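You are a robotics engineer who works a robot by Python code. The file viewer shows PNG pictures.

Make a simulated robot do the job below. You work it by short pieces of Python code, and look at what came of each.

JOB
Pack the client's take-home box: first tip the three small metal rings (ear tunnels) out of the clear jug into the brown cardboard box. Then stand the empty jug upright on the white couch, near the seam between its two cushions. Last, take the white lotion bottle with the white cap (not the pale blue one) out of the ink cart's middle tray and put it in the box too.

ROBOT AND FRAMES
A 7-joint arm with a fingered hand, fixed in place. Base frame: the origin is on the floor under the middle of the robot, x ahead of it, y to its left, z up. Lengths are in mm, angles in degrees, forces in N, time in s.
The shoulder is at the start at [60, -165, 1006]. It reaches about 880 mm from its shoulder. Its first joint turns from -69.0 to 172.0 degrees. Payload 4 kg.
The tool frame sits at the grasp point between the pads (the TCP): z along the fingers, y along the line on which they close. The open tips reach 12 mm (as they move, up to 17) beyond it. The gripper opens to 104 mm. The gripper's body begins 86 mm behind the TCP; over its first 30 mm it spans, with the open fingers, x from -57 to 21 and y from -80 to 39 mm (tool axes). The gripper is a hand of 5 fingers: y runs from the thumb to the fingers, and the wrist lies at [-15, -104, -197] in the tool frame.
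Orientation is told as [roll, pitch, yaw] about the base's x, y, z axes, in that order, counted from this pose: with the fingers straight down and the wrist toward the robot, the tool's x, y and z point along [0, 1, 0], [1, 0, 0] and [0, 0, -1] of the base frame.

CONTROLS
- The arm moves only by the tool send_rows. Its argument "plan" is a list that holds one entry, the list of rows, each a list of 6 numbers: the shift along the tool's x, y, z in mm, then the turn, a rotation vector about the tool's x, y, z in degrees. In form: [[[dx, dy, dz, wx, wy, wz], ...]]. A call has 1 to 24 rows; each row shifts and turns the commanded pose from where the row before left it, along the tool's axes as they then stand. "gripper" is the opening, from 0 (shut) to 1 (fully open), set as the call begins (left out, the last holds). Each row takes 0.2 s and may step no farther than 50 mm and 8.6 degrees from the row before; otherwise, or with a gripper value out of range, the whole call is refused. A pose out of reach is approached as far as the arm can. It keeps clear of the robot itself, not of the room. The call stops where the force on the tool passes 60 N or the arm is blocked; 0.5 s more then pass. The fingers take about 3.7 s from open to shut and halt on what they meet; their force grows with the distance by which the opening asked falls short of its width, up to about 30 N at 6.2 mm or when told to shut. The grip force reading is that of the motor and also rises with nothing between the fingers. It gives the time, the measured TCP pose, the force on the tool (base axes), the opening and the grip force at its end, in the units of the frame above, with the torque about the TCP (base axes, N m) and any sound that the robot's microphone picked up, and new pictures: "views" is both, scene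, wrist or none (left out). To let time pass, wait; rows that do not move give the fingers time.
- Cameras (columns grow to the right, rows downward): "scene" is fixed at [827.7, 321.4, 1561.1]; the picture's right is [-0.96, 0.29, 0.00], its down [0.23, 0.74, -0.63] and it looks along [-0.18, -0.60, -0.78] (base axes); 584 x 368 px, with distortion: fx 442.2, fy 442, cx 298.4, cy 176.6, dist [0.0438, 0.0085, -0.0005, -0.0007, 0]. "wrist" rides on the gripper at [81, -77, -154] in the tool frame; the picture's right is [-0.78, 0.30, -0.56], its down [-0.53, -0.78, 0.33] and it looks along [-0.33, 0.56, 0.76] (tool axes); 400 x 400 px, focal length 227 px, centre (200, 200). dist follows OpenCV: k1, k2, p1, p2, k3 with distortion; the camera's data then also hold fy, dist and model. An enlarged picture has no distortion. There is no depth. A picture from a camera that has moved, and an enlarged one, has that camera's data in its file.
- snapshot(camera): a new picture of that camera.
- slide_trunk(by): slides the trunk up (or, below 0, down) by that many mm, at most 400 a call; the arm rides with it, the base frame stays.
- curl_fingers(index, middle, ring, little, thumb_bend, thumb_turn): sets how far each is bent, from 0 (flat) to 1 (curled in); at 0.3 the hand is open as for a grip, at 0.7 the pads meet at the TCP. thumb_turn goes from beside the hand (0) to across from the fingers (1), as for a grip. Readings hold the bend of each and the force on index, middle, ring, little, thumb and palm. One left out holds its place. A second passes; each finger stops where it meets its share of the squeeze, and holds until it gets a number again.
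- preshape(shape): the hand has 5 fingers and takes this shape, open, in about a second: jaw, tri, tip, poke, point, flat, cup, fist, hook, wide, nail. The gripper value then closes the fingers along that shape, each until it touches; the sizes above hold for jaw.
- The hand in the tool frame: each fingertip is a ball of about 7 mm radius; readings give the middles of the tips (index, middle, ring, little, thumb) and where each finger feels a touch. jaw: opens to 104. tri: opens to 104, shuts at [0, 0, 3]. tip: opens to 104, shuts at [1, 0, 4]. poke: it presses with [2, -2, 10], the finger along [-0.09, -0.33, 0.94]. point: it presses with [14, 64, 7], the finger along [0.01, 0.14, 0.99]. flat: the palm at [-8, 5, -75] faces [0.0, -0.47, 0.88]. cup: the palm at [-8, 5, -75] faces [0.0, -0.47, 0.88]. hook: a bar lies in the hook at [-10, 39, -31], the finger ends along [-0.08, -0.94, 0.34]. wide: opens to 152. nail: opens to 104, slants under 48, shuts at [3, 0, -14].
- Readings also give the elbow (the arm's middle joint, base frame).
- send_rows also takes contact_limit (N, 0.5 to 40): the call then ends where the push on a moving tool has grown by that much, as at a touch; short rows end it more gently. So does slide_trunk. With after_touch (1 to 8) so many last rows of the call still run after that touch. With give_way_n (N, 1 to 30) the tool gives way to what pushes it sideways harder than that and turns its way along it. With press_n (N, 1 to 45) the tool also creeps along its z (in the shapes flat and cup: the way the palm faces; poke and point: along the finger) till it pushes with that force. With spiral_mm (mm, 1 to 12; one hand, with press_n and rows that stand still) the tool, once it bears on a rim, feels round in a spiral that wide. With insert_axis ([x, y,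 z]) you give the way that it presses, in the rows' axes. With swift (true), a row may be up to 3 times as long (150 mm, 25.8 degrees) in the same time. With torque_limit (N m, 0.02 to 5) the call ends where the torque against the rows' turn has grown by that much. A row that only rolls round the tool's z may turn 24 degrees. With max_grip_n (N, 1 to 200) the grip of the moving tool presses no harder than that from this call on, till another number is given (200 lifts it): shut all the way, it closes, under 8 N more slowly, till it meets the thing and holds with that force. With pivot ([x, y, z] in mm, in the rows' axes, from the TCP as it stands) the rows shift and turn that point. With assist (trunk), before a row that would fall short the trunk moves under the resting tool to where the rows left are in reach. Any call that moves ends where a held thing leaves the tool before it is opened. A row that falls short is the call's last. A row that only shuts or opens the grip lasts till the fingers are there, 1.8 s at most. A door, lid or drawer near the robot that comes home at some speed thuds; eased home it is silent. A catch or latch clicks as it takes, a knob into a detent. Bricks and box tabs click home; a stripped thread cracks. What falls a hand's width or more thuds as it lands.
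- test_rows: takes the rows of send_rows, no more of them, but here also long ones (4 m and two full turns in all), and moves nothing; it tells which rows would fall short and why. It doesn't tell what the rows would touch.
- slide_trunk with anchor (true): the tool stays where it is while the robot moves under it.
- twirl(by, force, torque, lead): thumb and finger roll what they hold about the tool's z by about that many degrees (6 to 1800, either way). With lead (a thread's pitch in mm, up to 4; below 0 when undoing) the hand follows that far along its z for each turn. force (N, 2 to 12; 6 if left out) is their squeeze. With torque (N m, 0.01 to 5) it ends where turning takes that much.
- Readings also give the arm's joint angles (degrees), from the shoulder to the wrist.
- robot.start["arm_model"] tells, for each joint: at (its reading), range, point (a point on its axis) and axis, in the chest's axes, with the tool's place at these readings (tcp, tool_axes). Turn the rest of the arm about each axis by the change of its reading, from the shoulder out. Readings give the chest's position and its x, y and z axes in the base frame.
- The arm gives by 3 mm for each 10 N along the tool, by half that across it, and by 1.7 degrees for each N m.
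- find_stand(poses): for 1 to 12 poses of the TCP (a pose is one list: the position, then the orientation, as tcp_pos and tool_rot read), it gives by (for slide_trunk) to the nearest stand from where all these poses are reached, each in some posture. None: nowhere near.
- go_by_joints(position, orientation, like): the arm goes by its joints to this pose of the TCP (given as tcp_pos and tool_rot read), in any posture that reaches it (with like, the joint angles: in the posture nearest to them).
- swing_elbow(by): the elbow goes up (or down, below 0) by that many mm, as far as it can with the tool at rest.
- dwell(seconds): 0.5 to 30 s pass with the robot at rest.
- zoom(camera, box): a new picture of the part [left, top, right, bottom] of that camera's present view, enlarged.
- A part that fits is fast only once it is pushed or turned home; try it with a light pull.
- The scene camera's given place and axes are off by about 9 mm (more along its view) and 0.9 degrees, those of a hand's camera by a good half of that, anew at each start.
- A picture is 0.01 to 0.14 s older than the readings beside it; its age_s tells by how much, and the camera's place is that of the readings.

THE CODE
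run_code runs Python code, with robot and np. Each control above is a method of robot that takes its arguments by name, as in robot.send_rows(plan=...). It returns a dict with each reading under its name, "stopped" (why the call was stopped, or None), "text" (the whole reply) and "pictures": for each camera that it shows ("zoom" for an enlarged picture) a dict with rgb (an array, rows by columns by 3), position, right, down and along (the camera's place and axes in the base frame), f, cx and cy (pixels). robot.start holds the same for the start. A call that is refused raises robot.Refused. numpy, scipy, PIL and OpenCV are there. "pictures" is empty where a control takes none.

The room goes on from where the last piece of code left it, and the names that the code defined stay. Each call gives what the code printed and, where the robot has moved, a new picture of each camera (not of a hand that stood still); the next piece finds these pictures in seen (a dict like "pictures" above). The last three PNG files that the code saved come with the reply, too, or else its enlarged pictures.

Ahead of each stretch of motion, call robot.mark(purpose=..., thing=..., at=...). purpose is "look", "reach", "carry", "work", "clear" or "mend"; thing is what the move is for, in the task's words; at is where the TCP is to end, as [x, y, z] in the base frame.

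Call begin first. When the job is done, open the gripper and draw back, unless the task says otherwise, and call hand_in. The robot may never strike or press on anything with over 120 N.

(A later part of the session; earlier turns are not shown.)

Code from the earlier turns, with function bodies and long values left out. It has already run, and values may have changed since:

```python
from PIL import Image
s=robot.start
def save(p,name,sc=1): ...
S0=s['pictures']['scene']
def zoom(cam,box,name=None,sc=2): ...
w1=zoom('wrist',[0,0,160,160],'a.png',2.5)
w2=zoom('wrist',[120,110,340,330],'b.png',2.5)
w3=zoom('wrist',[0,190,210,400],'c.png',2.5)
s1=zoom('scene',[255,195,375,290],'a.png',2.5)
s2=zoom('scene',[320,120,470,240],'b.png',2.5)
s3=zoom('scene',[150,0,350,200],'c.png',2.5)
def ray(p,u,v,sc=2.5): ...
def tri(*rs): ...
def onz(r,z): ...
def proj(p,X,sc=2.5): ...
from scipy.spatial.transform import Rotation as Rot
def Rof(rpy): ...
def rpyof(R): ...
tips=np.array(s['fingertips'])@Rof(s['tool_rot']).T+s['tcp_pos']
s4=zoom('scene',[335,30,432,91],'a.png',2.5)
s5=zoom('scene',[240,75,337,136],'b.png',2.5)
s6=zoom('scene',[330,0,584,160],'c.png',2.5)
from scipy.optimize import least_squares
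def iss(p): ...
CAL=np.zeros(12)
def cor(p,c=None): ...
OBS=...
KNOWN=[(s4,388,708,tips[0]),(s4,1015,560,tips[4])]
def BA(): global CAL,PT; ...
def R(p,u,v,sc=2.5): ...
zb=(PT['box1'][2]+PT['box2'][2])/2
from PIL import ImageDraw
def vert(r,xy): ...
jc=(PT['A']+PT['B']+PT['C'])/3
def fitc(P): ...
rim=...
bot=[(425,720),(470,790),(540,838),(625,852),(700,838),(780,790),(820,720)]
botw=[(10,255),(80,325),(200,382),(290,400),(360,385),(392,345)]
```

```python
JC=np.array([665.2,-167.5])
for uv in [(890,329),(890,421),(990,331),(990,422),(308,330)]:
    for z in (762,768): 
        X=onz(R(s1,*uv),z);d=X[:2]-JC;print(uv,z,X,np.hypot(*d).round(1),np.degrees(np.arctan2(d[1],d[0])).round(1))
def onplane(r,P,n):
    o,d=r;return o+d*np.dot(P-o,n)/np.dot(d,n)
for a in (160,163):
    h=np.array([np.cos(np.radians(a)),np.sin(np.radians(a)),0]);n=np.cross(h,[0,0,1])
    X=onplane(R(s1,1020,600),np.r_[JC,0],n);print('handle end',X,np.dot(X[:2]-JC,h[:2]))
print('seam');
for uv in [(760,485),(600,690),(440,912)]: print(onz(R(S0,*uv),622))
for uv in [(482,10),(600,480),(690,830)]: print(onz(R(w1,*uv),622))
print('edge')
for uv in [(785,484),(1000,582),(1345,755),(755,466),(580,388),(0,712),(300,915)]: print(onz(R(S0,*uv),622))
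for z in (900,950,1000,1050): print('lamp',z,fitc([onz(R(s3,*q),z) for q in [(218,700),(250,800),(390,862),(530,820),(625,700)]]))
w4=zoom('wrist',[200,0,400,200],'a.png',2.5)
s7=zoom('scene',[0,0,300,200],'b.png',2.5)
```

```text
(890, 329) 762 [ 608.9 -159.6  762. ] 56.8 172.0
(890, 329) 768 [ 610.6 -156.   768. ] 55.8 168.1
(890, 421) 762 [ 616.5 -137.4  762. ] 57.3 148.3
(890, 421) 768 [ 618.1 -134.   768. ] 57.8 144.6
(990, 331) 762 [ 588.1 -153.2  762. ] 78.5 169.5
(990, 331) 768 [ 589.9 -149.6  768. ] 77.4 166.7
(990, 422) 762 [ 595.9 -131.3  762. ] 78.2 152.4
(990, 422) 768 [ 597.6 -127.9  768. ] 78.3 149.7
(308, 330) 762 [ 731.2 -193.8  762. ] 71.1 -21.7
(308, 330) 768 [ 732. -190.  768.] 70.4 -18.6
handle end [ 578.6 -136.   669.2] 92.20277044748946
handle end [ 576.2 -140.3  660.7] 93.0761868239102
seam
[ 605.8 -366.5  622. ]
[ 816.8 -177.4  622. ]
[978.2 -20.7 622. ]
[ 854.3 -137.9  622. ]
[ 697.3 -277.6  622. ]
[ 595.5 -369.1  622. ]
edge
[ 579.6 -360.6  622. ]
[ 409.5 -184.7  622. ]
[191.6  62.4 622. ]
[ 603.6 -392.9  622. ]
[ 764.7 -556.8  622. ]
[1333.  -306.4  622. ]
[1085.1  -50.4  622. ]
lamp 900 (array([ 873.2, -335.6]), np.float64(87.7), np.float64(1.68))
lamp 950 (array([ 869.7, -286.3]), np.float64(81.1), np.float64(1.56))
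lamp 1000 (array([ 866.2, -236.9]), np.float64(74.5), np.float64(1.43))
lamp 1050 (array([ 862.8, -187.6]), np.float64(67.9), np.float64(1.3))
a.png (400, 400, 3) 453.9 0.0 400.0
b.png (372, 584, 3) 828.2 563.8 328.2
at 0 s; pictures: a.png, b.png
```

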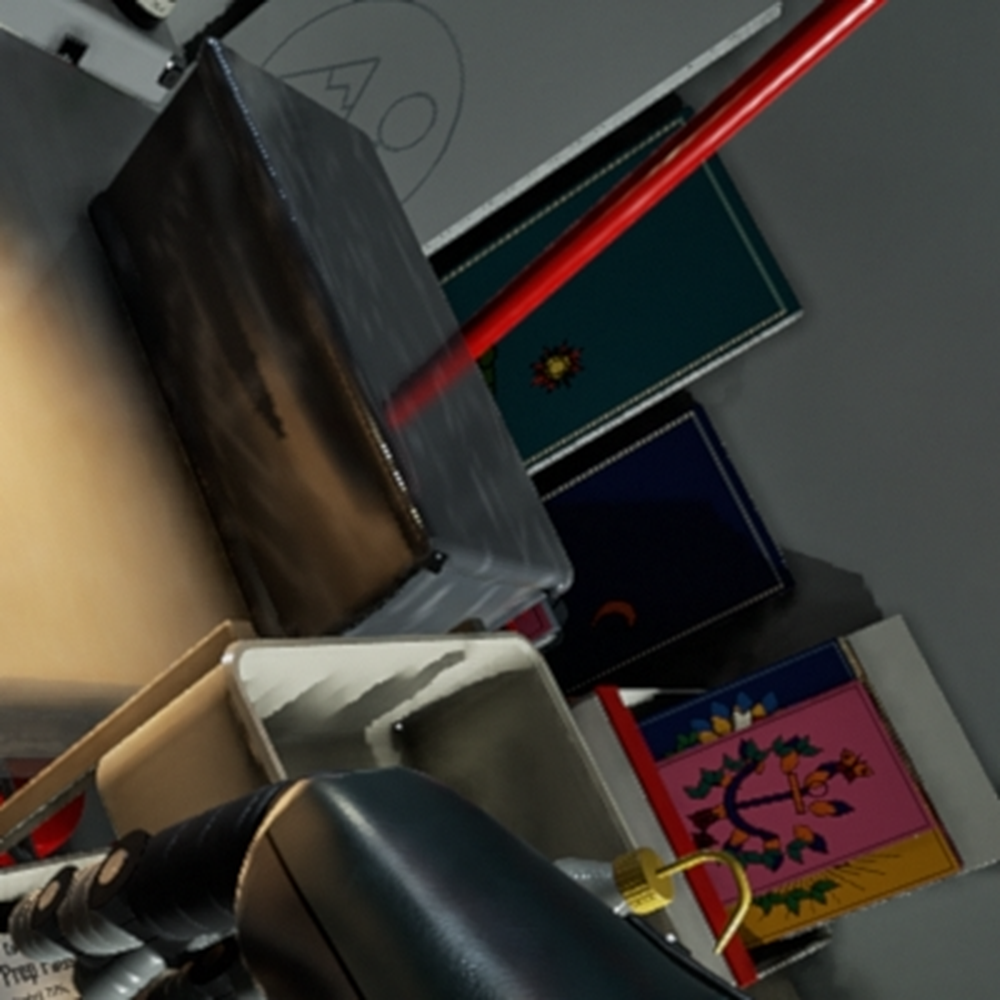

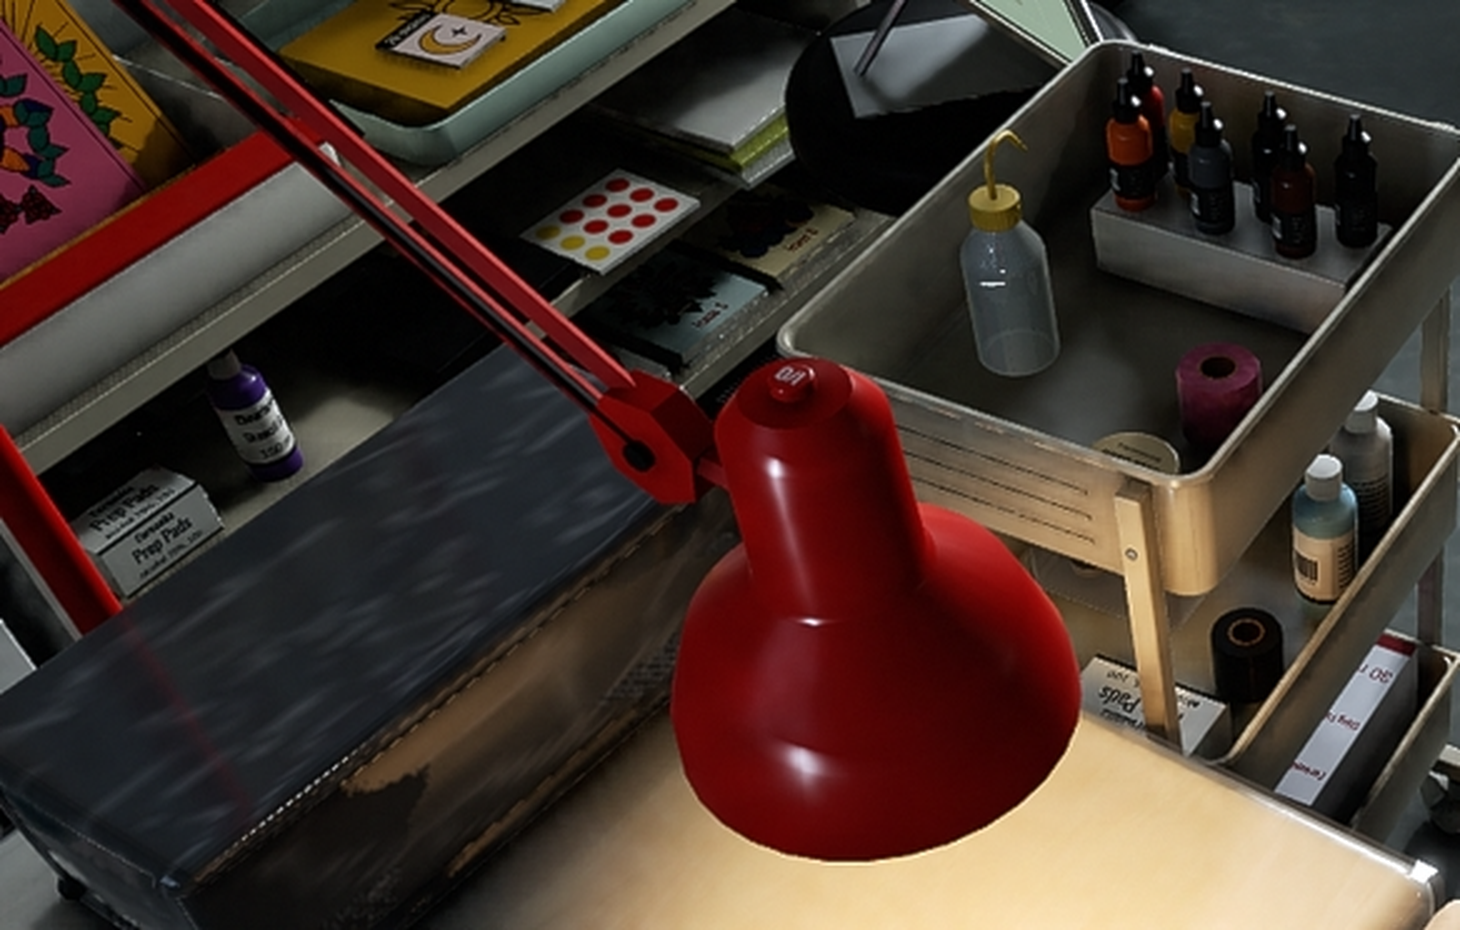

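```python
Rs=Rof(s['tool_rot']);Ps=np.array(s['tcp_pos'])
def intool(p,u,v,x):
    X=onplane(R(p,u,v),Ps+Rs[:,0]*x,Rs[:,0]);return Rs.T@(X-Ps)
for n,p,u,v,x in [('iPIP',s4,519,533,20),('iDIP',s4,450,652,16),('itip',s4,388,708,6),('iMCP',s4,615,275,14),('mPIP',s4,370,458,-2),('mDIP',s4,337,603,-3),('mMCP',s4,520,230,-10),
  ('palm1',s4,690,312,15),('palm2',s4,790,290,15),('palm3',s4,878,203,15),('th in1',s4,880,230,0),('th in2',s4,920,335,0),('th in3',s4,940,460,0),('th out1',s4,1060,230,0),('th out2',s4,1076,480,0),
  ('back1',s6,240,165,-10),('back2',s6,345,105,-10),('fl1',s6,410,35,-15),('fl2',s6,520,140,-15),('cam',s6,670,125,81)]:
    print(n,intool(p,u,v,x))
AM=s['arm_model'];q0=np.array(AM['at']);AP=np.array(AM['point']);AX=np.array(AM['axis']);AX/=np.linalg.norm(AX,axis=1)[:,None];RG=np.array(AM['range'])
TA=np.array(AM['tool_axes']).T
def fk(q,cp,ca=np.array(s['chest axes']).T):
    M=np.eye(3);t=np.zeros(3);pts=[]
    for i in range(7):
        pts.append(M@AP[i]+t)
        Ri=Rot.from_rotvec(AX[i]*np.radians(q[i]-q0[i])).as_matrix()
        t=t+M@(AP[i]-Ri@AP[i]);M=M@Ri
    return ca@(M@np.array(AM['tcp'])+t)+cp,ca@M@TA,np.array(pts)@ca.T+cp
CP=np.array(s['chest position'])
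print(fk(q0,CP))
def ik(P,Rm,qi,cp,w=0.02):
    def f(q):
        p,r,_=fk(q,cp);return np.r_[p-P,Rot.from_matrix(r@Rm.T).as_rotvec()*300,(q-qi)*w]
    so=least_squares(f,np.clip(qi,RG[:,0]+.1,RG[:,1]-.1),bounds=(RG[:,0],RG[:,1]))
    return so.x,np.linalg.norm(so.fun[:6])
def side(az,pitch=0,roll=0):
    a=np.radians(az);z=np.array([np.cos(a),np.sin(a),0]);x=np.array([0,0,1.]);y=np.cross(z,x)
    return np.c_[x,y,z]@Rot.from_euler('y',-pitch,degrees=True).as_matrix()@Rot.from_euler('z',roll,degrees=True).as_matrix()
RG1=side(100,4);print(np.round(RG1,2).tolist(),rpyof(RG1))
q,e=ik(np.r_[JC,715]+RG1[:,2]*12,RG1,q0,CP);print(q,e,fk(q,CP)[2])
```

```text
iPIP [ 20.   45.9 -38.5]
iDIP [ 16.   52.9 -13.7]
itip [ 6.  57.6  4. ]
iMCP [ 14.   33.2 -80.2]
mPIP [ -2.   63.2 -40.9]
mDIP [ -3.   65.1 -12.2]
mMCP [-10.   38.5 -73.7]
palm1 [ 15.   19.6 -71.6]
palm2 [ 15.    2.7 -72.5]
palm3 [ 15.   -9.8 -86.1]
th in1 [  0.  -19.9 -69.7]
th in2 [  0.  -31.  -47.9]
th in3 [  0.  -39.6 -22. ]
th out1 [  0.  -52.6 -63.8]
th out2 [  0.  -66.2 -12.9]
back1 [ -10.    41.1 -117.2]
back2 [ -10.    -0.7 -136.8]
fl1 [ -15.   -26.3 -159.8]
fl2 [ -15.   -86.7 -104.4]
cam [  81.   -85.9 -167.3]
(array([ 363.9, -505.6,  874.7]), array([[-0.,  1., -0.],
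       [ 1.,  0., -0.],
       [-0., -0., -1.]]), array([[  60.3,  -95.1, 1005.4],
       [  60.4, -165.1, 1005.4],
       [  41.4, -255.7,  962.7],
       [  11.9, -475.3,  873.4],
       [  92.3, -502.8,  934. ],
       [ 259.6, -519.8, 1072.1],
       [ 292.6, -520. , 1028.1]]))
[[-0.01, 0.98, -0.17], [0.07, 0.17, 0.98], [1.0, 0.0, -0.07]] [86.  0. 10.]
[ 46.2  10.3  31.1  34.6  71.3 -88.6 -12.4] 0.03572732892790617 [[  60.3  -95.1 1005.4]
 [  60.4 -165.1 1005.4]
 [ 132.8 -183.3  936. ]
 [ 312.4 -235.9  787.5]
 [ 402.3 -274.   750.8]
 [ 594.6 -368.6  713. ]
 [ 619.5 -319.7  709.9]]
at 0 s; pictures: none, as the robot has not moved
```

```python
s8=zoom('scene',[384,168,584,368],'a.png',2.5)
from scipy.spatial.transform import Slerp
from scipy.interpolate import CubicSpline, PchipInterpolator
last=dict(s)
def cur(): return np.array(last['tcp_pos'],float),Rof(last['tool_rot'])
def torows(poses,start=None):
    P,M=start or cur();rows=[]
    for p,m in poses:
        rows.append([float(x) for x in np.r_[M.T@(p-P),np.degrees(Rot.from_matrix(M.T@m).as_rotvec())]]);P,M=p,m
    return rows
def path(wps,step=40,ang=7.5,start=None,ease=True):
    W=[start or cur()]+[(np.array(p,float),m) for p,m in wps]
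    L=[0]
    for (p,m),(p2,m2) in zip(W,W[1:]):
        L.append(L[-1]+max(np.linalg.norm(p2-p)/step,np.degrees(Rot.from_matrix(m.T@m2).magnitude())/ang,1e-3))
    sp=PchipInterpolator(L,[w[0] for w in W]);sl=Slerp(L,Rot.from_matrix([w[1] for w in W]))
    n=int(np.ceil(L[-1]))
    while True:
        u=np.linspace(0,1,n+1)[1:]
        if ease: u=0.6*u+0.4*(3*u**2-2*u**3)
        t=np.clip(u*L[-1],0,L[-1]);ps=list(zip(sp(t),sl(t).as_matrix()))
        rw=np.array(torows(ps,W[0]))
        if np.linalg.norm(rw[:,:3],axis=1).max()<=min(49,step*1.25) and np.linalg.norm(rw[:,3:],axis=1).max()<=min(8.5,ang*1.25): return ps
        n+=1
def show(r):
    global last
    last=r
    for k in r:
        if k not in('pictures','text','chest axes'): print(k,':',r[k])
def go(ps,start=None,**kw):
    rows=torows(ps,start)
    for i in range(0,len(rows),24):
        r=robot.send_rows(plan=[rows[i:i+24]],**kw)
        if r['stopped']: break
    show(r);return r
def test(ps,start=None):
    rows=torows(ps,start);print(len(rows),robot.test_rows(plan=[rows])['text'])
RG1=side(100,5);zd=np.array([np.cos(np.radians(100)),np.sin(np.radians(100)),0])
PG=np.r_[JC,702]-zd*8
PRE=PG-zd*85+[0,0,20]
ps=path([(PRE,RG1)]);test(ps+[(PG,RG1)])
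q=q0
for p,m in ps+[(PG,RG1)]:
    q,e=ik(p,m,q,CP);pt=fk(q,CP)[2];print(p,q,round(e,1),pt[3],pt[5])
print(robot.find_stand(poses=[list(PG)+list(rpyof(RG1))])['text'])
```

```text
a.png (372, 584, 3) 829.9 18.4 16.0
14 would fall short: row 12, 13, 14 (row 12: the arm is stretched; short by 13.0 mm and 3.0 degrees; another posture of the arm reaches the last pose; with assist the robot looks for a place from which the rows are in reach)
fingertips at the last pose, as now bent (base frame): [[722.0, -162.0, 708.0], [724.0, -163.0, 691.0], [725.0, -168.0, 675.0], [726.0, -188.0, 662.0], [608.0, -184.0, 702.0]]
[ 381.4 -495.1  864.8] [-22.9  64.3  57.3 106.8  80.3 -89.6  -2.9] 0.0 [  19.1 -478.9  879.4] [ 278.9 -526.5 1061.1]
[ 402.  -478.9  855. ] [-21.2  66.4  51.5 103.7  84.6 -85.8  -0.5] 0.0 [  28.1 -483.   887.4] [ 301.4 -529.9 1048.2]
[ 425.7 -460.3  843.8] [-18.7  69.1  43.7  99.9  90.1 -80.7   1.2] 0.0 [  39.5 -487.7  898.1] [ 327.6 -533.4 1031. ]
[ 451.8 -439.8  831.3] [-14.1  72.4  32.8  95.2  97.5 -74.5   1.6] 0.0 [  54.3 -492.6  911.9] [ 356.6 -536.2 1009.3]
[ 479.6 -417.9  818.1] [ -0.1  72.4  15.7  89.6 103.  -71.7   1.2] 0.0 [  79.6 -490.9  907.9] [ 387.7 -537.8  983. ]
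[ 508.4 -395.2  804.4] [ 14.6  65.7   4.   83.2 103.  -74.4   1.1] 0.0 [ 114.8 -475.7  876.6] [ 420.  -537.4  952.7]
[ 537.6 -372.2  790.4] [ 23.6  58.7  -1.7  75.7 103.3 -76.6   0.2] 0.0 [ 149.7 -455.3  851. ] [ 452.8 -534.4  919. ]
[ 566.5 -349.5  776.7] [ 30.2  51.9  -5.1  67.1 104.2 -78.3  -1.7] 0.0 [ 183.8 -431.7  833. ] [ 485.2 -528.6  883.2]
[ 594.3 -327.6  763.5] [ 36.   45.5  -7.1  56.9 105.3 -80.   -4.6] 0.0 [ 217.8 -405.9  823.1] [ 516.4 -520.   846.7]
[ 620.4 -307.1  751. ] [ 42.2  39.5  -8.3  44.7 106.3 -82.2  -8.9] 0.0 [ 252.7 -379.1  823.1] [ 545.5 -509.1  811. ]
[ 644.  -288.4  739.8] [ 50.7  33.7  -9.2  27.5 106.6 -85.3 -15.8] 0.0 [ 293.  -351.3  840.4] [ 571.8 -496.7  777.7]
[ 664.6 -272.3  730. ] [ 60.5  28.9  -9.1   7.  105.4 -87.9 -24.7] 9.5 [ 330.5 -326.8  875.3] [ 584.8 -478.8  753. ]
[ 681.3 -259.1  722. ] [ 59.3  26.9  -6.4   6.9 106.2 -86.5 -23.7] 24.6 [ 332. -317.  867.] [ 587.8 -459.9  736.8]
[ 666.6 -175.4  702. ] [ 49.4  21.3  -5.5  22.  107.4 -80.6 -19.3] 0.0 [ 314.5 -287.   814.1] [ 598.1 -388.3  704.2]
by: -300.0
at 0 s; pictures: scene, wrist, a.png
```

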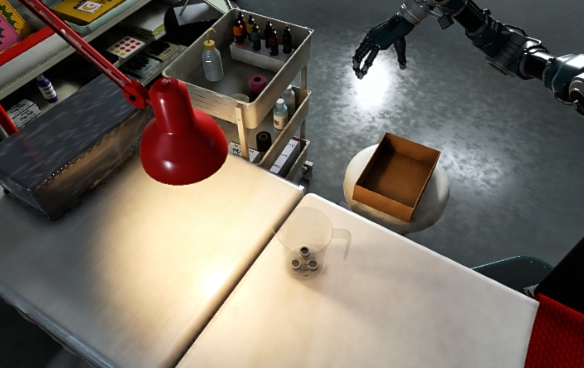

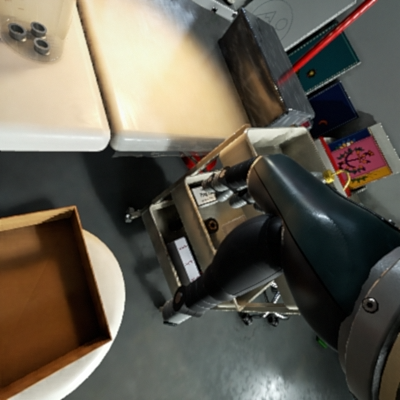

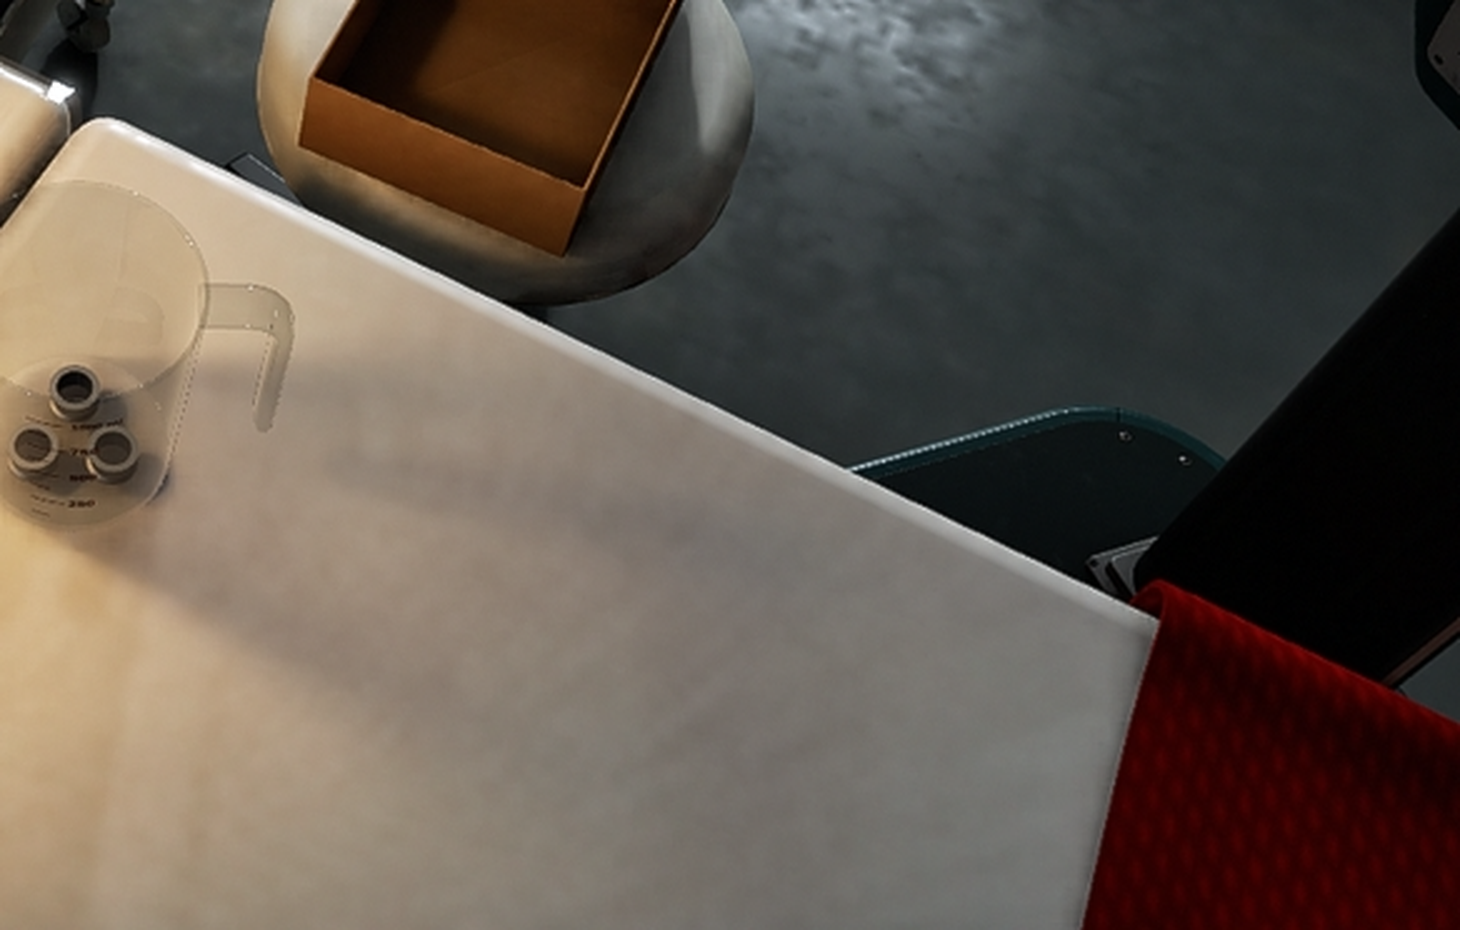

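```python
def uaz(a): return np.array([np.cos(np.radians(a)),np.sin(np.radians(a)),0])
def Rz(a): return Rot.from_euler('z',a,degrees=True).as_matrix()
def Ry(a): return Rot.from_euler('y',a,degrees=True).as_matrix()
TH=84
RG1=side(TH,4);zd=uaz(TH)
PG=np.r_[JC,700]-zd*4
PRE=PG-zd*85+[0,0,15]
JP=np.r_[JC,627];JR=Rz(-20)
relP=JR.T@(PG-JP);relR=JR.T@RG1
LIP=np.array([70,0,144.]);BC=np.array([294.6,-421,0])
def pourpose(psi,al,lip):
    M=Rz(psi)@Ry(al);o=np.array(lip)-M@LIP;return o+M@relP,M@relR
for psi in (-60,-90,-120):
    lipxy=BC-uaz(psi)*20
    wp=[(PRE,RG1),(PG,RG1),(PG+[0,0,50],RG1),pourpose(psi,0,lipxy+[0,0,790]),pourpose(psi,45,lipxy+[0,0,700]),pourpose(psi,90,lipxy+[0,0,600]),pourpose(psi,130,lipxy+[0,0,560])]
    print(psi);test(wp)
    q=q0
    for i,(p,m) in enumerate(path(wp)):
        q,e=ik(p,m,q,CP);pt=fk(q,CP)[2]
        if i%6==0:print(p,q,round(e,1),pt[3],pt[5])
    print(p,q,round(e,1),pt[3],pt[5])
```

```text
-60
7 every row is in reach
fingertips at the last pose, as now bent (base frame): [[275.0, -362.0, 613.0], [268.0, -350.0, 623.0], [257.0, -340.0, 632.0], [234.0, -340.0, 639.0], [283.0, -435.0, 703.0]]
[ 382.9 -504.8  864.6] [-23.   64.3  57.5 106.1  79.1 -88.9  -3.9] 0.0 [  18.8 -478.8  879.4] [ 278.2 -530.6 1060.5]
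[ 498.  -461.9  811.2] [ -0.1  74.6  13.8  85.1 100.8 -65.8  -1.3] 0.0 [  79.8 -494.3  920. ] [ 388.  -559.4  979.8]
[ 600.  -375.4  758.1] [ 29.1  51.1  -5.   63.6 103.5 -68.   -2.3] 0.0 [ 182.6 -428.5  827.4] [ 482.5 -537.6  857.7]
[ 657.1 -249.2  713.3] [ 31.8  29.1  -1.3  48.7 114.6 -64.6  -7.5] 0.0 [ 234.  -329.8  763. ] [ 532.5 -434.9  712. ]
[ 644.7 -180.2  749. ] [ 20.5  28.1  -3.6  75.7 107.2 -46.    9.3] 0.0 [ 184.4 -324.2  730.9] [ 503.2 -353.4  747.8]
[ 418.5 -277.   736.1] [-29.5  23.6  28.8 113.2 112.8 -39.1   8. ] 0.0 [ -76.  -309.9  728.9] [ 231.7 -399.9  734.9]
[ 246.4 -345.8  718.7] [-48.7  -0.2  51.1 117.4 126.9 -51.1  -7.6] 0.0 [-186.7 -179.4  771.4] [  31.5 -408.1  718.1]
[ 232.4 -322.3  702.9] [-62.9   8.2  42.1 121.8 126.6 -41.8  25.2] 0.0 [-230.7 -227.2  839.7] [  22.5 -393.   733.9]
[ 237.1 -329.2  681.1] [-66.   19.4  39.2 117.8 126.5 -44.7  58.5] 0.0 [-222.3 -290.4  862.5] [  39.3 -420.9  730.9]
[ 250.7 -352.8  665.7] [-65.8  32.   36.7 108.8 136.1 -52.2  81. ] 0.0 [-190.  -355.8  875.2] [  66.4 -467.8  718.7]
[ 269.9 -386.   659.3] [-62.6  42.7  33.5  97.4 147.3 -62.3  97.2] 0.0 [-147.  -403.9  879. ] [  96.1 -519.2  704.7]
[ 276.2 -396.9  658.5] [-61.1  45.5  32.1  93.6 150.6 -65.6 101.6] 0.0 [-133.1 -415.3  878.9] [ 104.9 -534.5  700.3]
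-90
7 would fall short: row 6 (row 6: joint 1, 5 at its end (1 is at the shoulder); short by 4.0 mm and 4.0 degrees; another posture of the arm reaches the last pose; with assist the robot looks for a place from which the rows are in reach)
fingertips at the last pose, as now bent (base frame): [[307.0, -360.0, 613.0], [307.0, -346.0, 623.0], [302.0, -333.0, 632.0], [282.0, -321.0, 639.0], [277.0, -428.0, 703.0]]
[ 382.5 -504.9  864.8] [-23.   64.2  57.6 106.2  79.  -89.   -3.9] 0.0 [  18.6 -478.7  879.3] [ 277.8 -530.4 1060.8]
[ 495.  -463.6  812.7] [ -2.1  75.1  15.6  85.7 100.8 -65.6  -1.3] 0.0 [  76.7 -495.1  922.7] [ 385.1 -559.1  982.5]
[ 595.9 -380.4  760.5] [ 28.7  52.2  -5.1  64.5 103.3 -68.   -2.1] 0.0 [ 178.7 -432.7  831. ] [ 478.8 -540.3  864.2]
[ 655.2 -259.3  716. ] [ 32.1  30.2  -1.4  48.3 114.6 -65.3  -7.4] 0.0 [ 233.6 -335.7  766.8] [ 530.8 -445.2  717.5]
[ 652.6 -176.7  749.3] [ 20.6  27.5  -4.3  76.3 105.6 -43.   10.6] 0.0 [ 185.5 -320.9  729.6] [ 504.7 -344.4  748.1]
[ 433.4 -270.7  735.5] [-34.5  22.1  20.  122.1  89.6 -11.8  27. ] 0.0 [-101.  -299.4  737.2] [ 218.  -330.8  734.3]
[ 290.7 -331.3  717.3] [-47.1 -17.5  36.8 131.7 108.4 -16.2  -2.5] 0.0 [-168.9  -74.3  770.4] [  73.6 -277.8  719.8]
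[ 290.7 -303.4  701.7] [-62.3   7.6  18.  135.5 126.8   9.1  20.6] 0.0 [-228.4 -216.1  832.1] [  73.6 -261.1  734.5]
[ 290.7 -314.   679.9] [-65.7  20.1  18.9 132.1 149.    5.2  38.9] 0.0 [-220.6 -288.4  857.5] [  73.6 -295.8  730.3]
[ 290.7 -341.   665.4] [-63.8  21.1  26.3 124.9 120.5 -14.8  98.9] 0.0 [-213.5 -295.9  850.7] [  73.6 -349.2  718.3]
[ 290.7 -378.7  659.3] [-60.7  23.3  32.1 115.5 136.4 -31.4 109.2] 0.0 [-200.1 -309.5  840. ] [  73.6 -407.2  704.6]
[ 290.7 -391.   658.5] [-59.9  24.5  33.2 112.4 140.5 -35.6 112.4] 0.0 [-194.9 -316.4  838.2] [  73.6 -424.4  700.3]
-120
7 every row is in reach
fingertips at the last pose, as now bent (base frame): [[336.0, -375.0, 613.0], [343.0, -363.0, 623.0], [345.0, -349.0, 633.0], [334.0, -328.0, 639.0], [276.0, -419.0, 703.0]]
[ 389.3 -503.4  861.7] [-22.5  64.9  56.  105.   79.8 -87.7  -3.5] 0.0 [  21.3 -480.   881.6] [ 284.3 -533.  1057. ]
[ 541.2 -433.5  789.9] [ 18.7  64.2   1.1  76.5  99.1 -69.1  -0.9] 0.0 [ 126.8 -471.5  872.2] [ 428.4 -558.9  936.8]
[ 647.3 -287.9  724.6] [ 32.2  34.3  -1.5  51.2 110.1 -66.5  -5.6] 0.0 [ 227.1 -356.4  778.2] [ 524.4 -473.   750.3]
[ 648.4 -179.9  749.1] [ 16.3  26.4  -2.4  82.4  99.1 -36.5  16.4] 0.0 [ 165.2 -315.7  718.4] [ 484.  -331.5  747.8]
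[ 436.1 -290.   734. ] [-24.9 -11.1  27.2 127.6  44.4 -18.4  46.1] 0.0 [ -64.6 -108.7  693.5] [ 214.2 -262.1  732.8]
[ 338.7 -336.8  713.9] [-35.8 -23.   16.9 132.2 -76.5 -26.1 170. ] 0.0 [-108.7  -37.7  738.5] [ 176.9 -182.8  724.6]
[ 348.8 -319.3  689.2] [-36.  -22.9  17.3 134.1 -31.7 -26.7 172. ] 0.0 [-109.4  -38.3  738.7] [ 175.  -186.1  734.5]
[ 331.8 -348.9  665.7] [-39.8 -14.5  26.4 131.4  22.1 -22.9 172. ] 0.0 [-138.2  -88.7  739.3] [ 140.  -246.6  718.7]
[ 306.2 -393.1  658.5] [-52.1   7.9  25.3 124.8  72.8  -4.8 172. ] 0.0 [-193.4 -220.4  785. ] [ 101.5 -313.4  700.3]
[ 306.2 -393.1  658.5] [-52.1   7.9  25.3 124.8  72.8  -4.8 172. ] 0.0 [-193.4 -220.4  785. ] [ 101.5 -313.4  700.3]
at 0 s; pictures: scene, wrist
```

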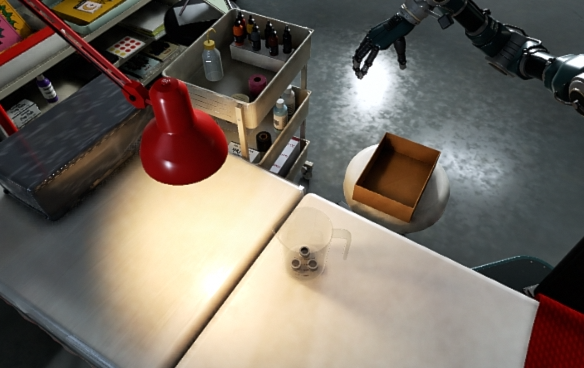

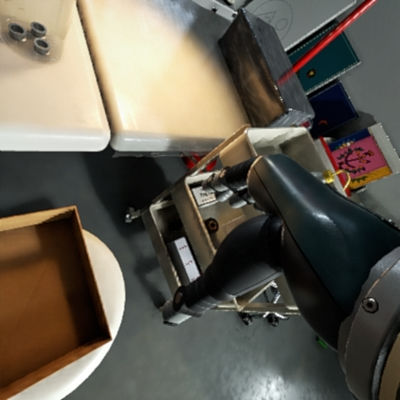

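```python
robot.mark(purpose='reach',thing='clear jug',at=[float(x) for x in PG])
show(robot.preshape(shape='wide'))
ps=path([(PRE,RG1)])
r=go(ps,views='both')
sA=zoom('scene',[235,135,395,295],'a.png',2.5)
wA=robot.snapshot(camera='wrist')['pictures']['wrist'];save(wA,'b.png',2.5)
```

```text
stopped : None
time_s : 0.9
tcp_pos : [364.4, -508.2, 873.1]
tool_rot : [0.0, 0.1, 0.0]
ft_force : [0.8, 1.0, -0.4]
moment : [-0.04, 0.0, 0.0]
gripper_width : 147.8
finger_force : 0.1
shape : wide
bend : [0.14, 0.17, 0.16, 0.03, 0.0, 1.0]
finger forces : [0.1, 0.0, 0.0, 0.1, 0.0, 0.1]
fingertips : [[6.2, 82.3, -12.4], [-10.3, 81.9, -12.2], [-27.8, 80.7, -14.4], [-45.0, 74.6, -34.1], [0.2, -82.9, -14.5]]
joint angles : [-24.0, 62.7, 61.9, 109.9, 77.1, -92.6, -4.6]
elbow : [11.6, -475.8, 873.2]
trunk travel left (down, up) : [-501.0, 409.0]
chest position : [1.0, -4.4, 1005.5]
stopped : None
time_s : 4.0
tcp_pos : [657.0, -255.8, 714.3]
tool_rot : [85.9, -0.1, -5.9]
ft_force : [-0.2, -0.7, -0.3]
moment : [-0.02, -0.01, 0.02]
gripper_width : 151.9
finger_force : 0.0
shape : wide
bend : [0.14, 0.16, 0.13, 0.0, 0.0, 1.0]
finger forces : [0.0, 0.1, 0.0, 0.1, 0.0, 0.0]
fingertips : [[5.7, 81.9, -13.6], [-11.1, 82.9, -12.2], [-27.2, 83.9, -17.2], [-45.9, 78.0, -38.6], [-0.1, -84.6, -14.8]]
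joint angles : [31.5, 29.7, -1.2, 49.2, 114.8, -65.0, -7.3]
elbow : [231.5, -334.5, 765.4]
joints allow a turn about the tool's z of : [90.0, -20.0]
trunk travel left (down, up) : [-501.0, 409.0]
chest position : [2.6, -3.3, 1004.9]
a.png (372, 584, 3) 1030.3 253.3 96.9
at 4 s; pictures: scene, wrist, a.png, b.png
```

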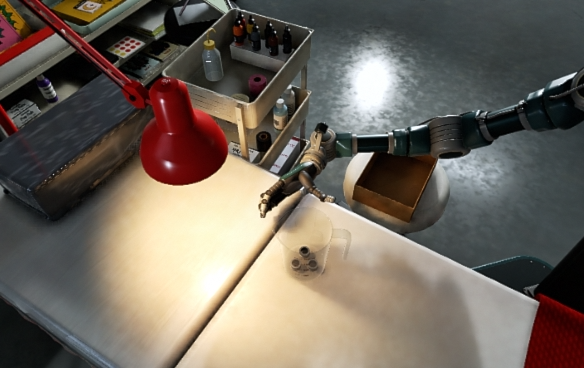

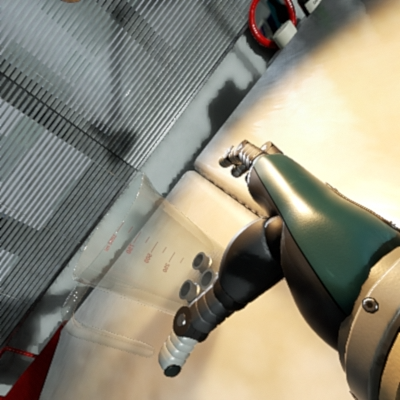

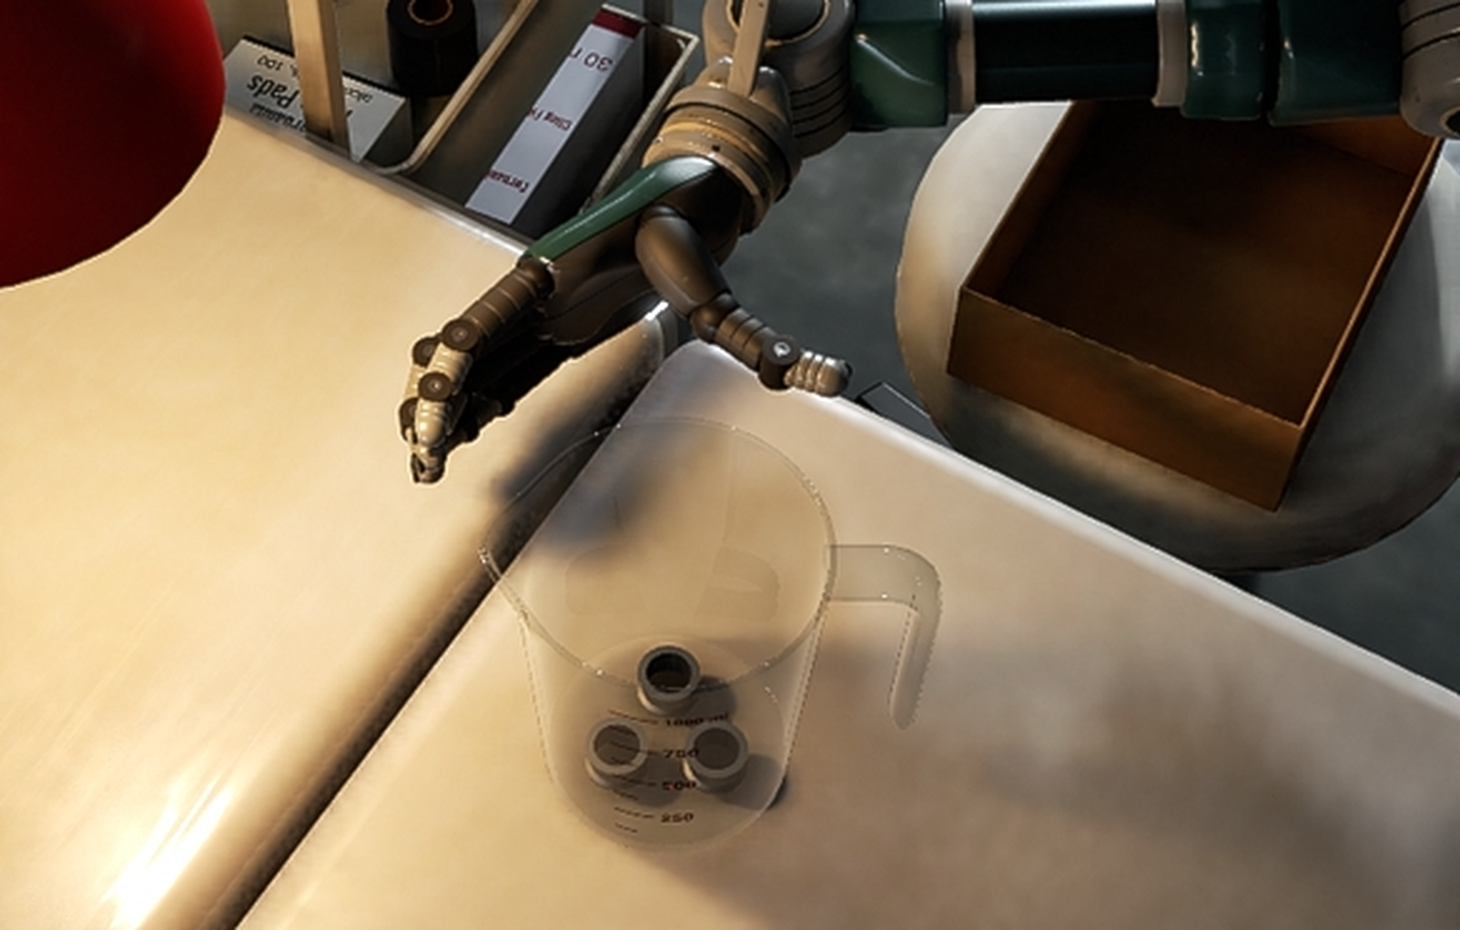

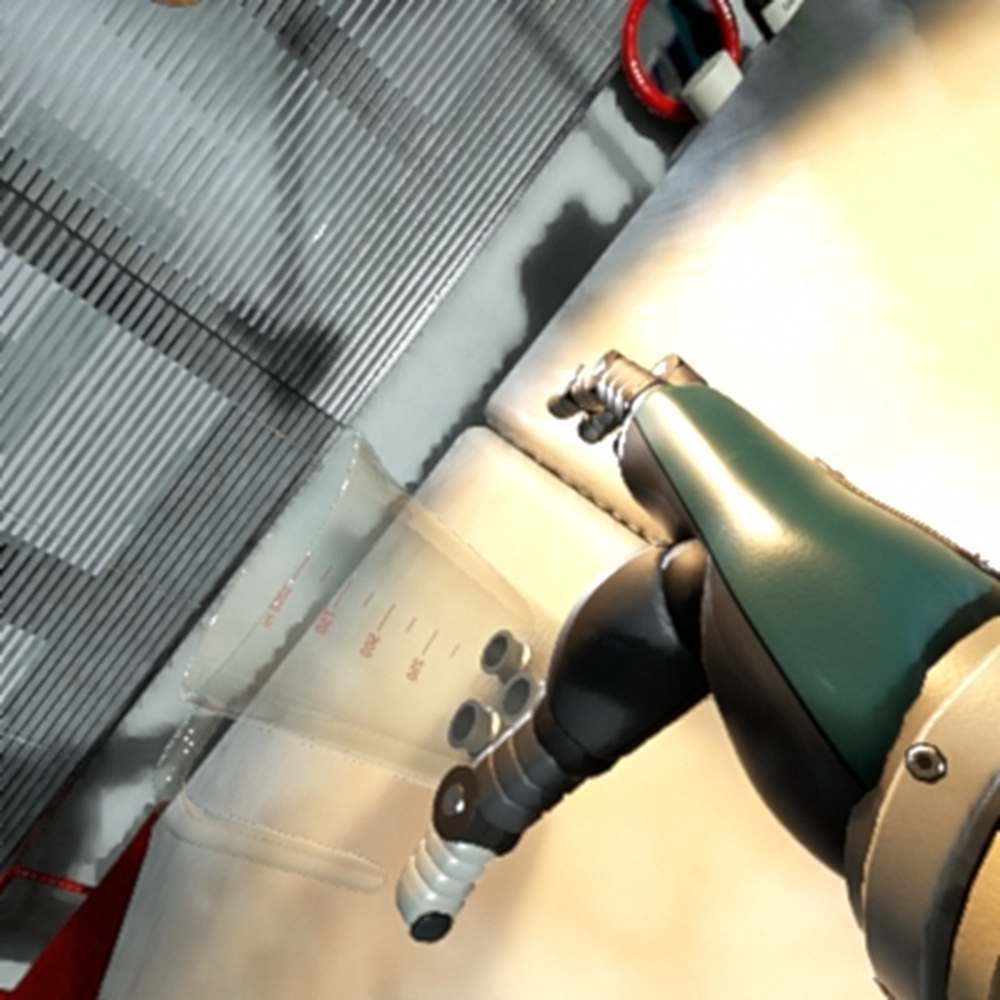

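```python
P1,M1=cur();tipsA=np.array(last['fingertips'])@M1.T+P1
print(proj(cor(sA),tipsA))
OBS['A'].append((wA,516,695));OBS['B'].append((wA,497,651));OBS['C'].append((wA,463,723))
BA()
sB=zoom('scene',[250,155,347,225],'a.png',2.5)
print(proj(cor(sB),tipsA))
im=Image.open('a.png');d=ImageDraw.Draw(im)
for cz,col in((4,'red'),(-6,'blue')):
    c=np.array([[0,53.7*np.cos(t),cz+53.7*np.sin(t)] for t in np.linspace(0,2*np.pi,80)])@M1.T+P1
    d.line([tuple(x) for x in proj(cor(sB),c)],fill=col,width=2)
im.save('a.png')
```

```text
[[418.8 434.7]
 [418.6 459.7]
 [416.4 469.8]
 [425.9 447.2]
 [823.8 383.3]]
cal [-1.45, -2.96, -1.67, 0.59, -0.27, -0.68, 2.61, 2.57, -5.82, -0.14, 0.37, 0.34] 6.102046312248888
A [ 660.9 -190.   643.3] [0.2 0.6 0.7]
B [ 690.3 -164.2  642.6] [0.2 0.2 0.2]
C [ 652.5 -151.7  643.1] [0.1 0.2 0.2]
box1 [ 444.2 -398.2  571.7] [0.1 0.1]
box2 [ 269.5 -573.5  566.7] [0.4 0.4]
tape [ 635.8 -750.2  478.9] [1.2 1.2]
midcorner [ 423.3 -882.7  522.4] [0.4 0.4]
yellowcap [ 757.  -859.4  799. ] [0.7 0.7]
a.png (372, 584, 3) 2350.4 291.3 114.7
[[ 255.3  730.8]
 [ 255.2  787.6]
 [ 250.2  810.8]
 [ 271.2  759.3]
 [1175.8  608.2]]
at 4 s; pictures: a.png
```

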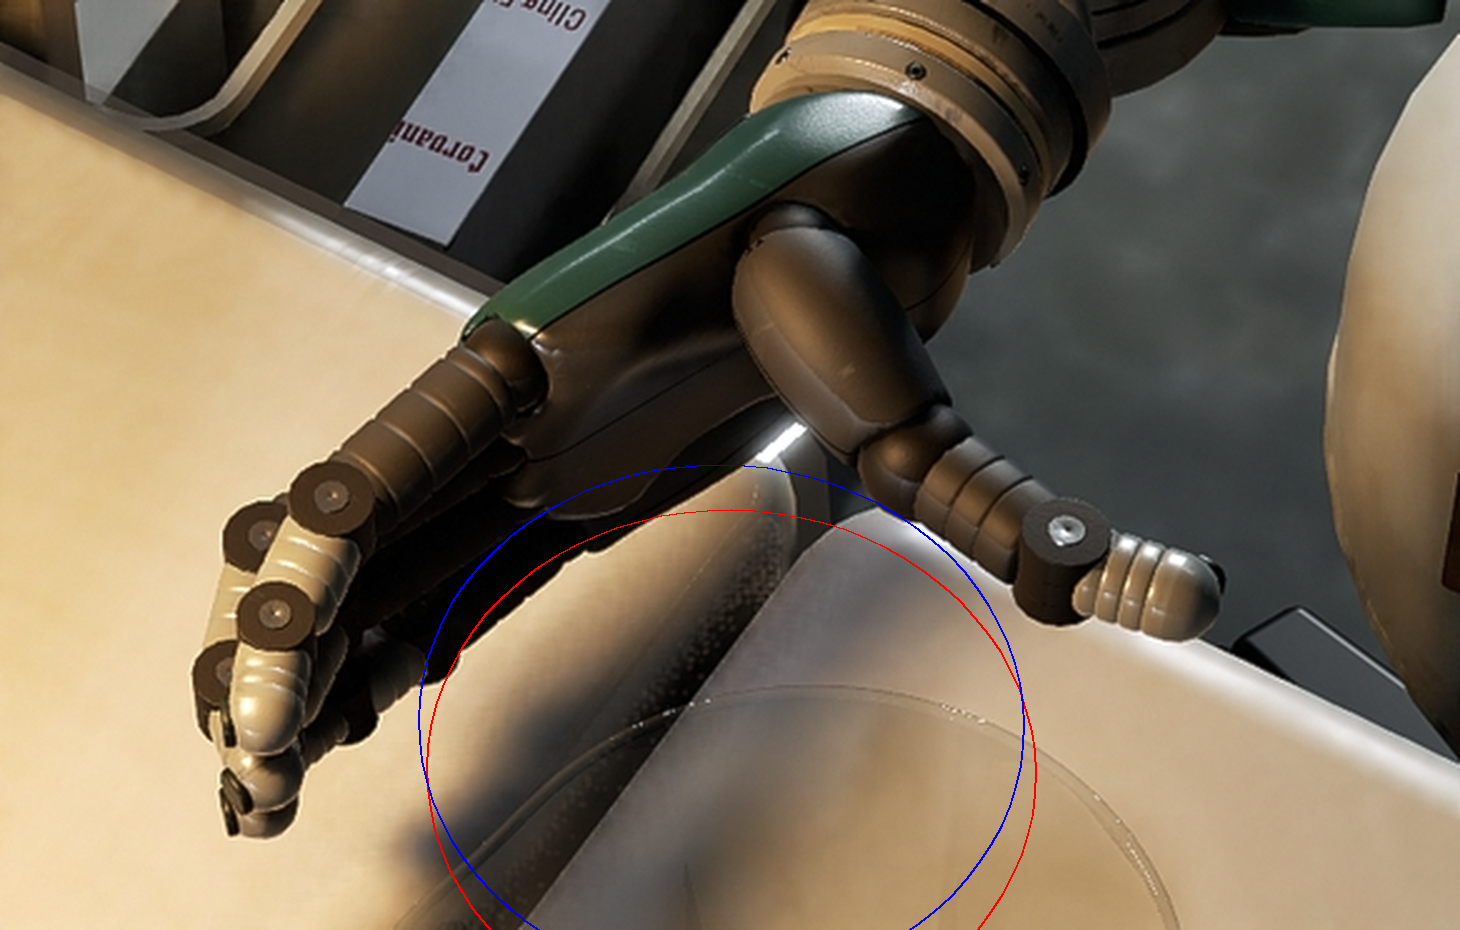

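```python
KNOWN+=[(sB,267,718,tipsA[0]),(sB,1178,598,tipsA[4])]
BA()
jc=(PT['A']+PT['B']+PT['C'])/3;print(jc)
JC=jc[:2]+[0.4,-0.2];ZC=jc[2]-16.8;print(JC,ZC)
PG=np.r_[JC,ZC+74]+zd*3-RG1[:,1]*5
r=go(path([(PG,RG1)],step=16),views='none')
r=robot.send_rows(plan=[[[0]*6]*3],gripper=0,views='both');show(r)
sA=zoom('scene',[245,170,375,295],'a.png',2.5)
wA2=robot.snapshot(camera='wrist')['pictures']['wrist'];save(wA2,'b.png',2.5)
```

```text
cal [-1.84, -2.23, -7.1, 0.55, -0.31, -0.71, 2.46, 1.99, -6.25, -0.1, 0.35, 0.32] 6.599950425459994
A [ 662.3 -188.2  642.3] [0.2 0.5 0.6]
B [ 691.9 -162.2  641.6] [0.2 0.1 0.1]
C [ 653.7 -149.7  642.2] [0.2 0.2 0.2]
box1 [ 444.9 -397.3  570.5] [0.1 0.1]
box2 [ 269.7 -573.3  565.5] [0.5 0.5]
tape [ 637.7 -750.5  477.2] [1.2 1.2]
midcorner [ 424.3 -883.7  520.8] [0.4 0.4]
yellowcap [ 759.4 -860.2  798.6] [0.8 0.8]
[ 669.3 -166.7  642.1]
[ 669.7 -166.9] 625.2608912613758
stopped : None
time_s : 6.3
tcp_pos : [663.8, -163.8, 699.8]
tool_rot : [85.9, -0.1, -5.9]
ft_force : [0.3, 0.9, -0.2]
moment : [-0.03, -0.03, 0.04]
gripper_width : 151.9
finger_force : 0.1
shape : wide
bend : [0.14, 0.16, 0.13, 0.0, 0.0, 1.0]
finger forces : [0.0, 0.1, 0.1, 0.1, 0.0, 0.1]
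fingertips : [[5.7, 81.9, -13.6], [-11.1, 82.9, -12.2], [-27.2, 83.9, -17.2], [-45.9, 78.0, -38.6], [-0.1, -84.6, -14.8]]
joint angles : [27.5, 23.3, -5.2, 58.8, 111.4, -54.6, -4.3]
elbow : [223.2, -296.6, 733.0]
joints allow a turn about the tool's z of : [110.0, -40.0]
trunk travel left (down, up) : [-501.0, 409.0]
chest position : [2.4, -3.0, 1005.4]
stopped : None
time_s : 9.4
tcp_pos : [664.0, -163.6, 699.7]
tool_rot : [86.0, -0.1, -5.9]
ft_force : [-0.2, 0.9, -0.1]
mean force : [0.1, -0.04, -0.03]
moment : [-0.01, -0.05, 0.01]
gripper_width : 119.9
finger_force : 15.0
shape : wide
bend : [0.25, 0.27, 0.27, 0.25, 0.38, 0.98]
finger forces : [3.9, 4.2, 1.5, 0.0, 9.6, 0.1]
fingertips : [[6.4, 69.2, -5.2], [-11.2, 65.9, -0.2], [-28.0, 64.5, -2.6], [-42.6, 61.2, -21.1], [-0.3, -57.4, 0.4]]
touch : [[7.3, 64.4, -8.5], [-10.1, 60.9, -0.9], [-27.0, 58.4, -4.3], None, [0.0, -52.4, -4.9]]
joint angles : [27.5, 23.3, -5.2, 58.8, 111.4, -54.6, -4.4]
elbow : [223.2, -296.6, 733.0]
joints allow a turn about the tool's z of : [110.0, -40.0]
trunk travel left (down, up) : [-501.0, 409.0]
chest position : [2.5, -3.0, 1005.4]
a.png (372, 584, 3) 1319.5 257.4 19.6
at 9 s; pictures: scene, wrist, a.png, b.png
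```

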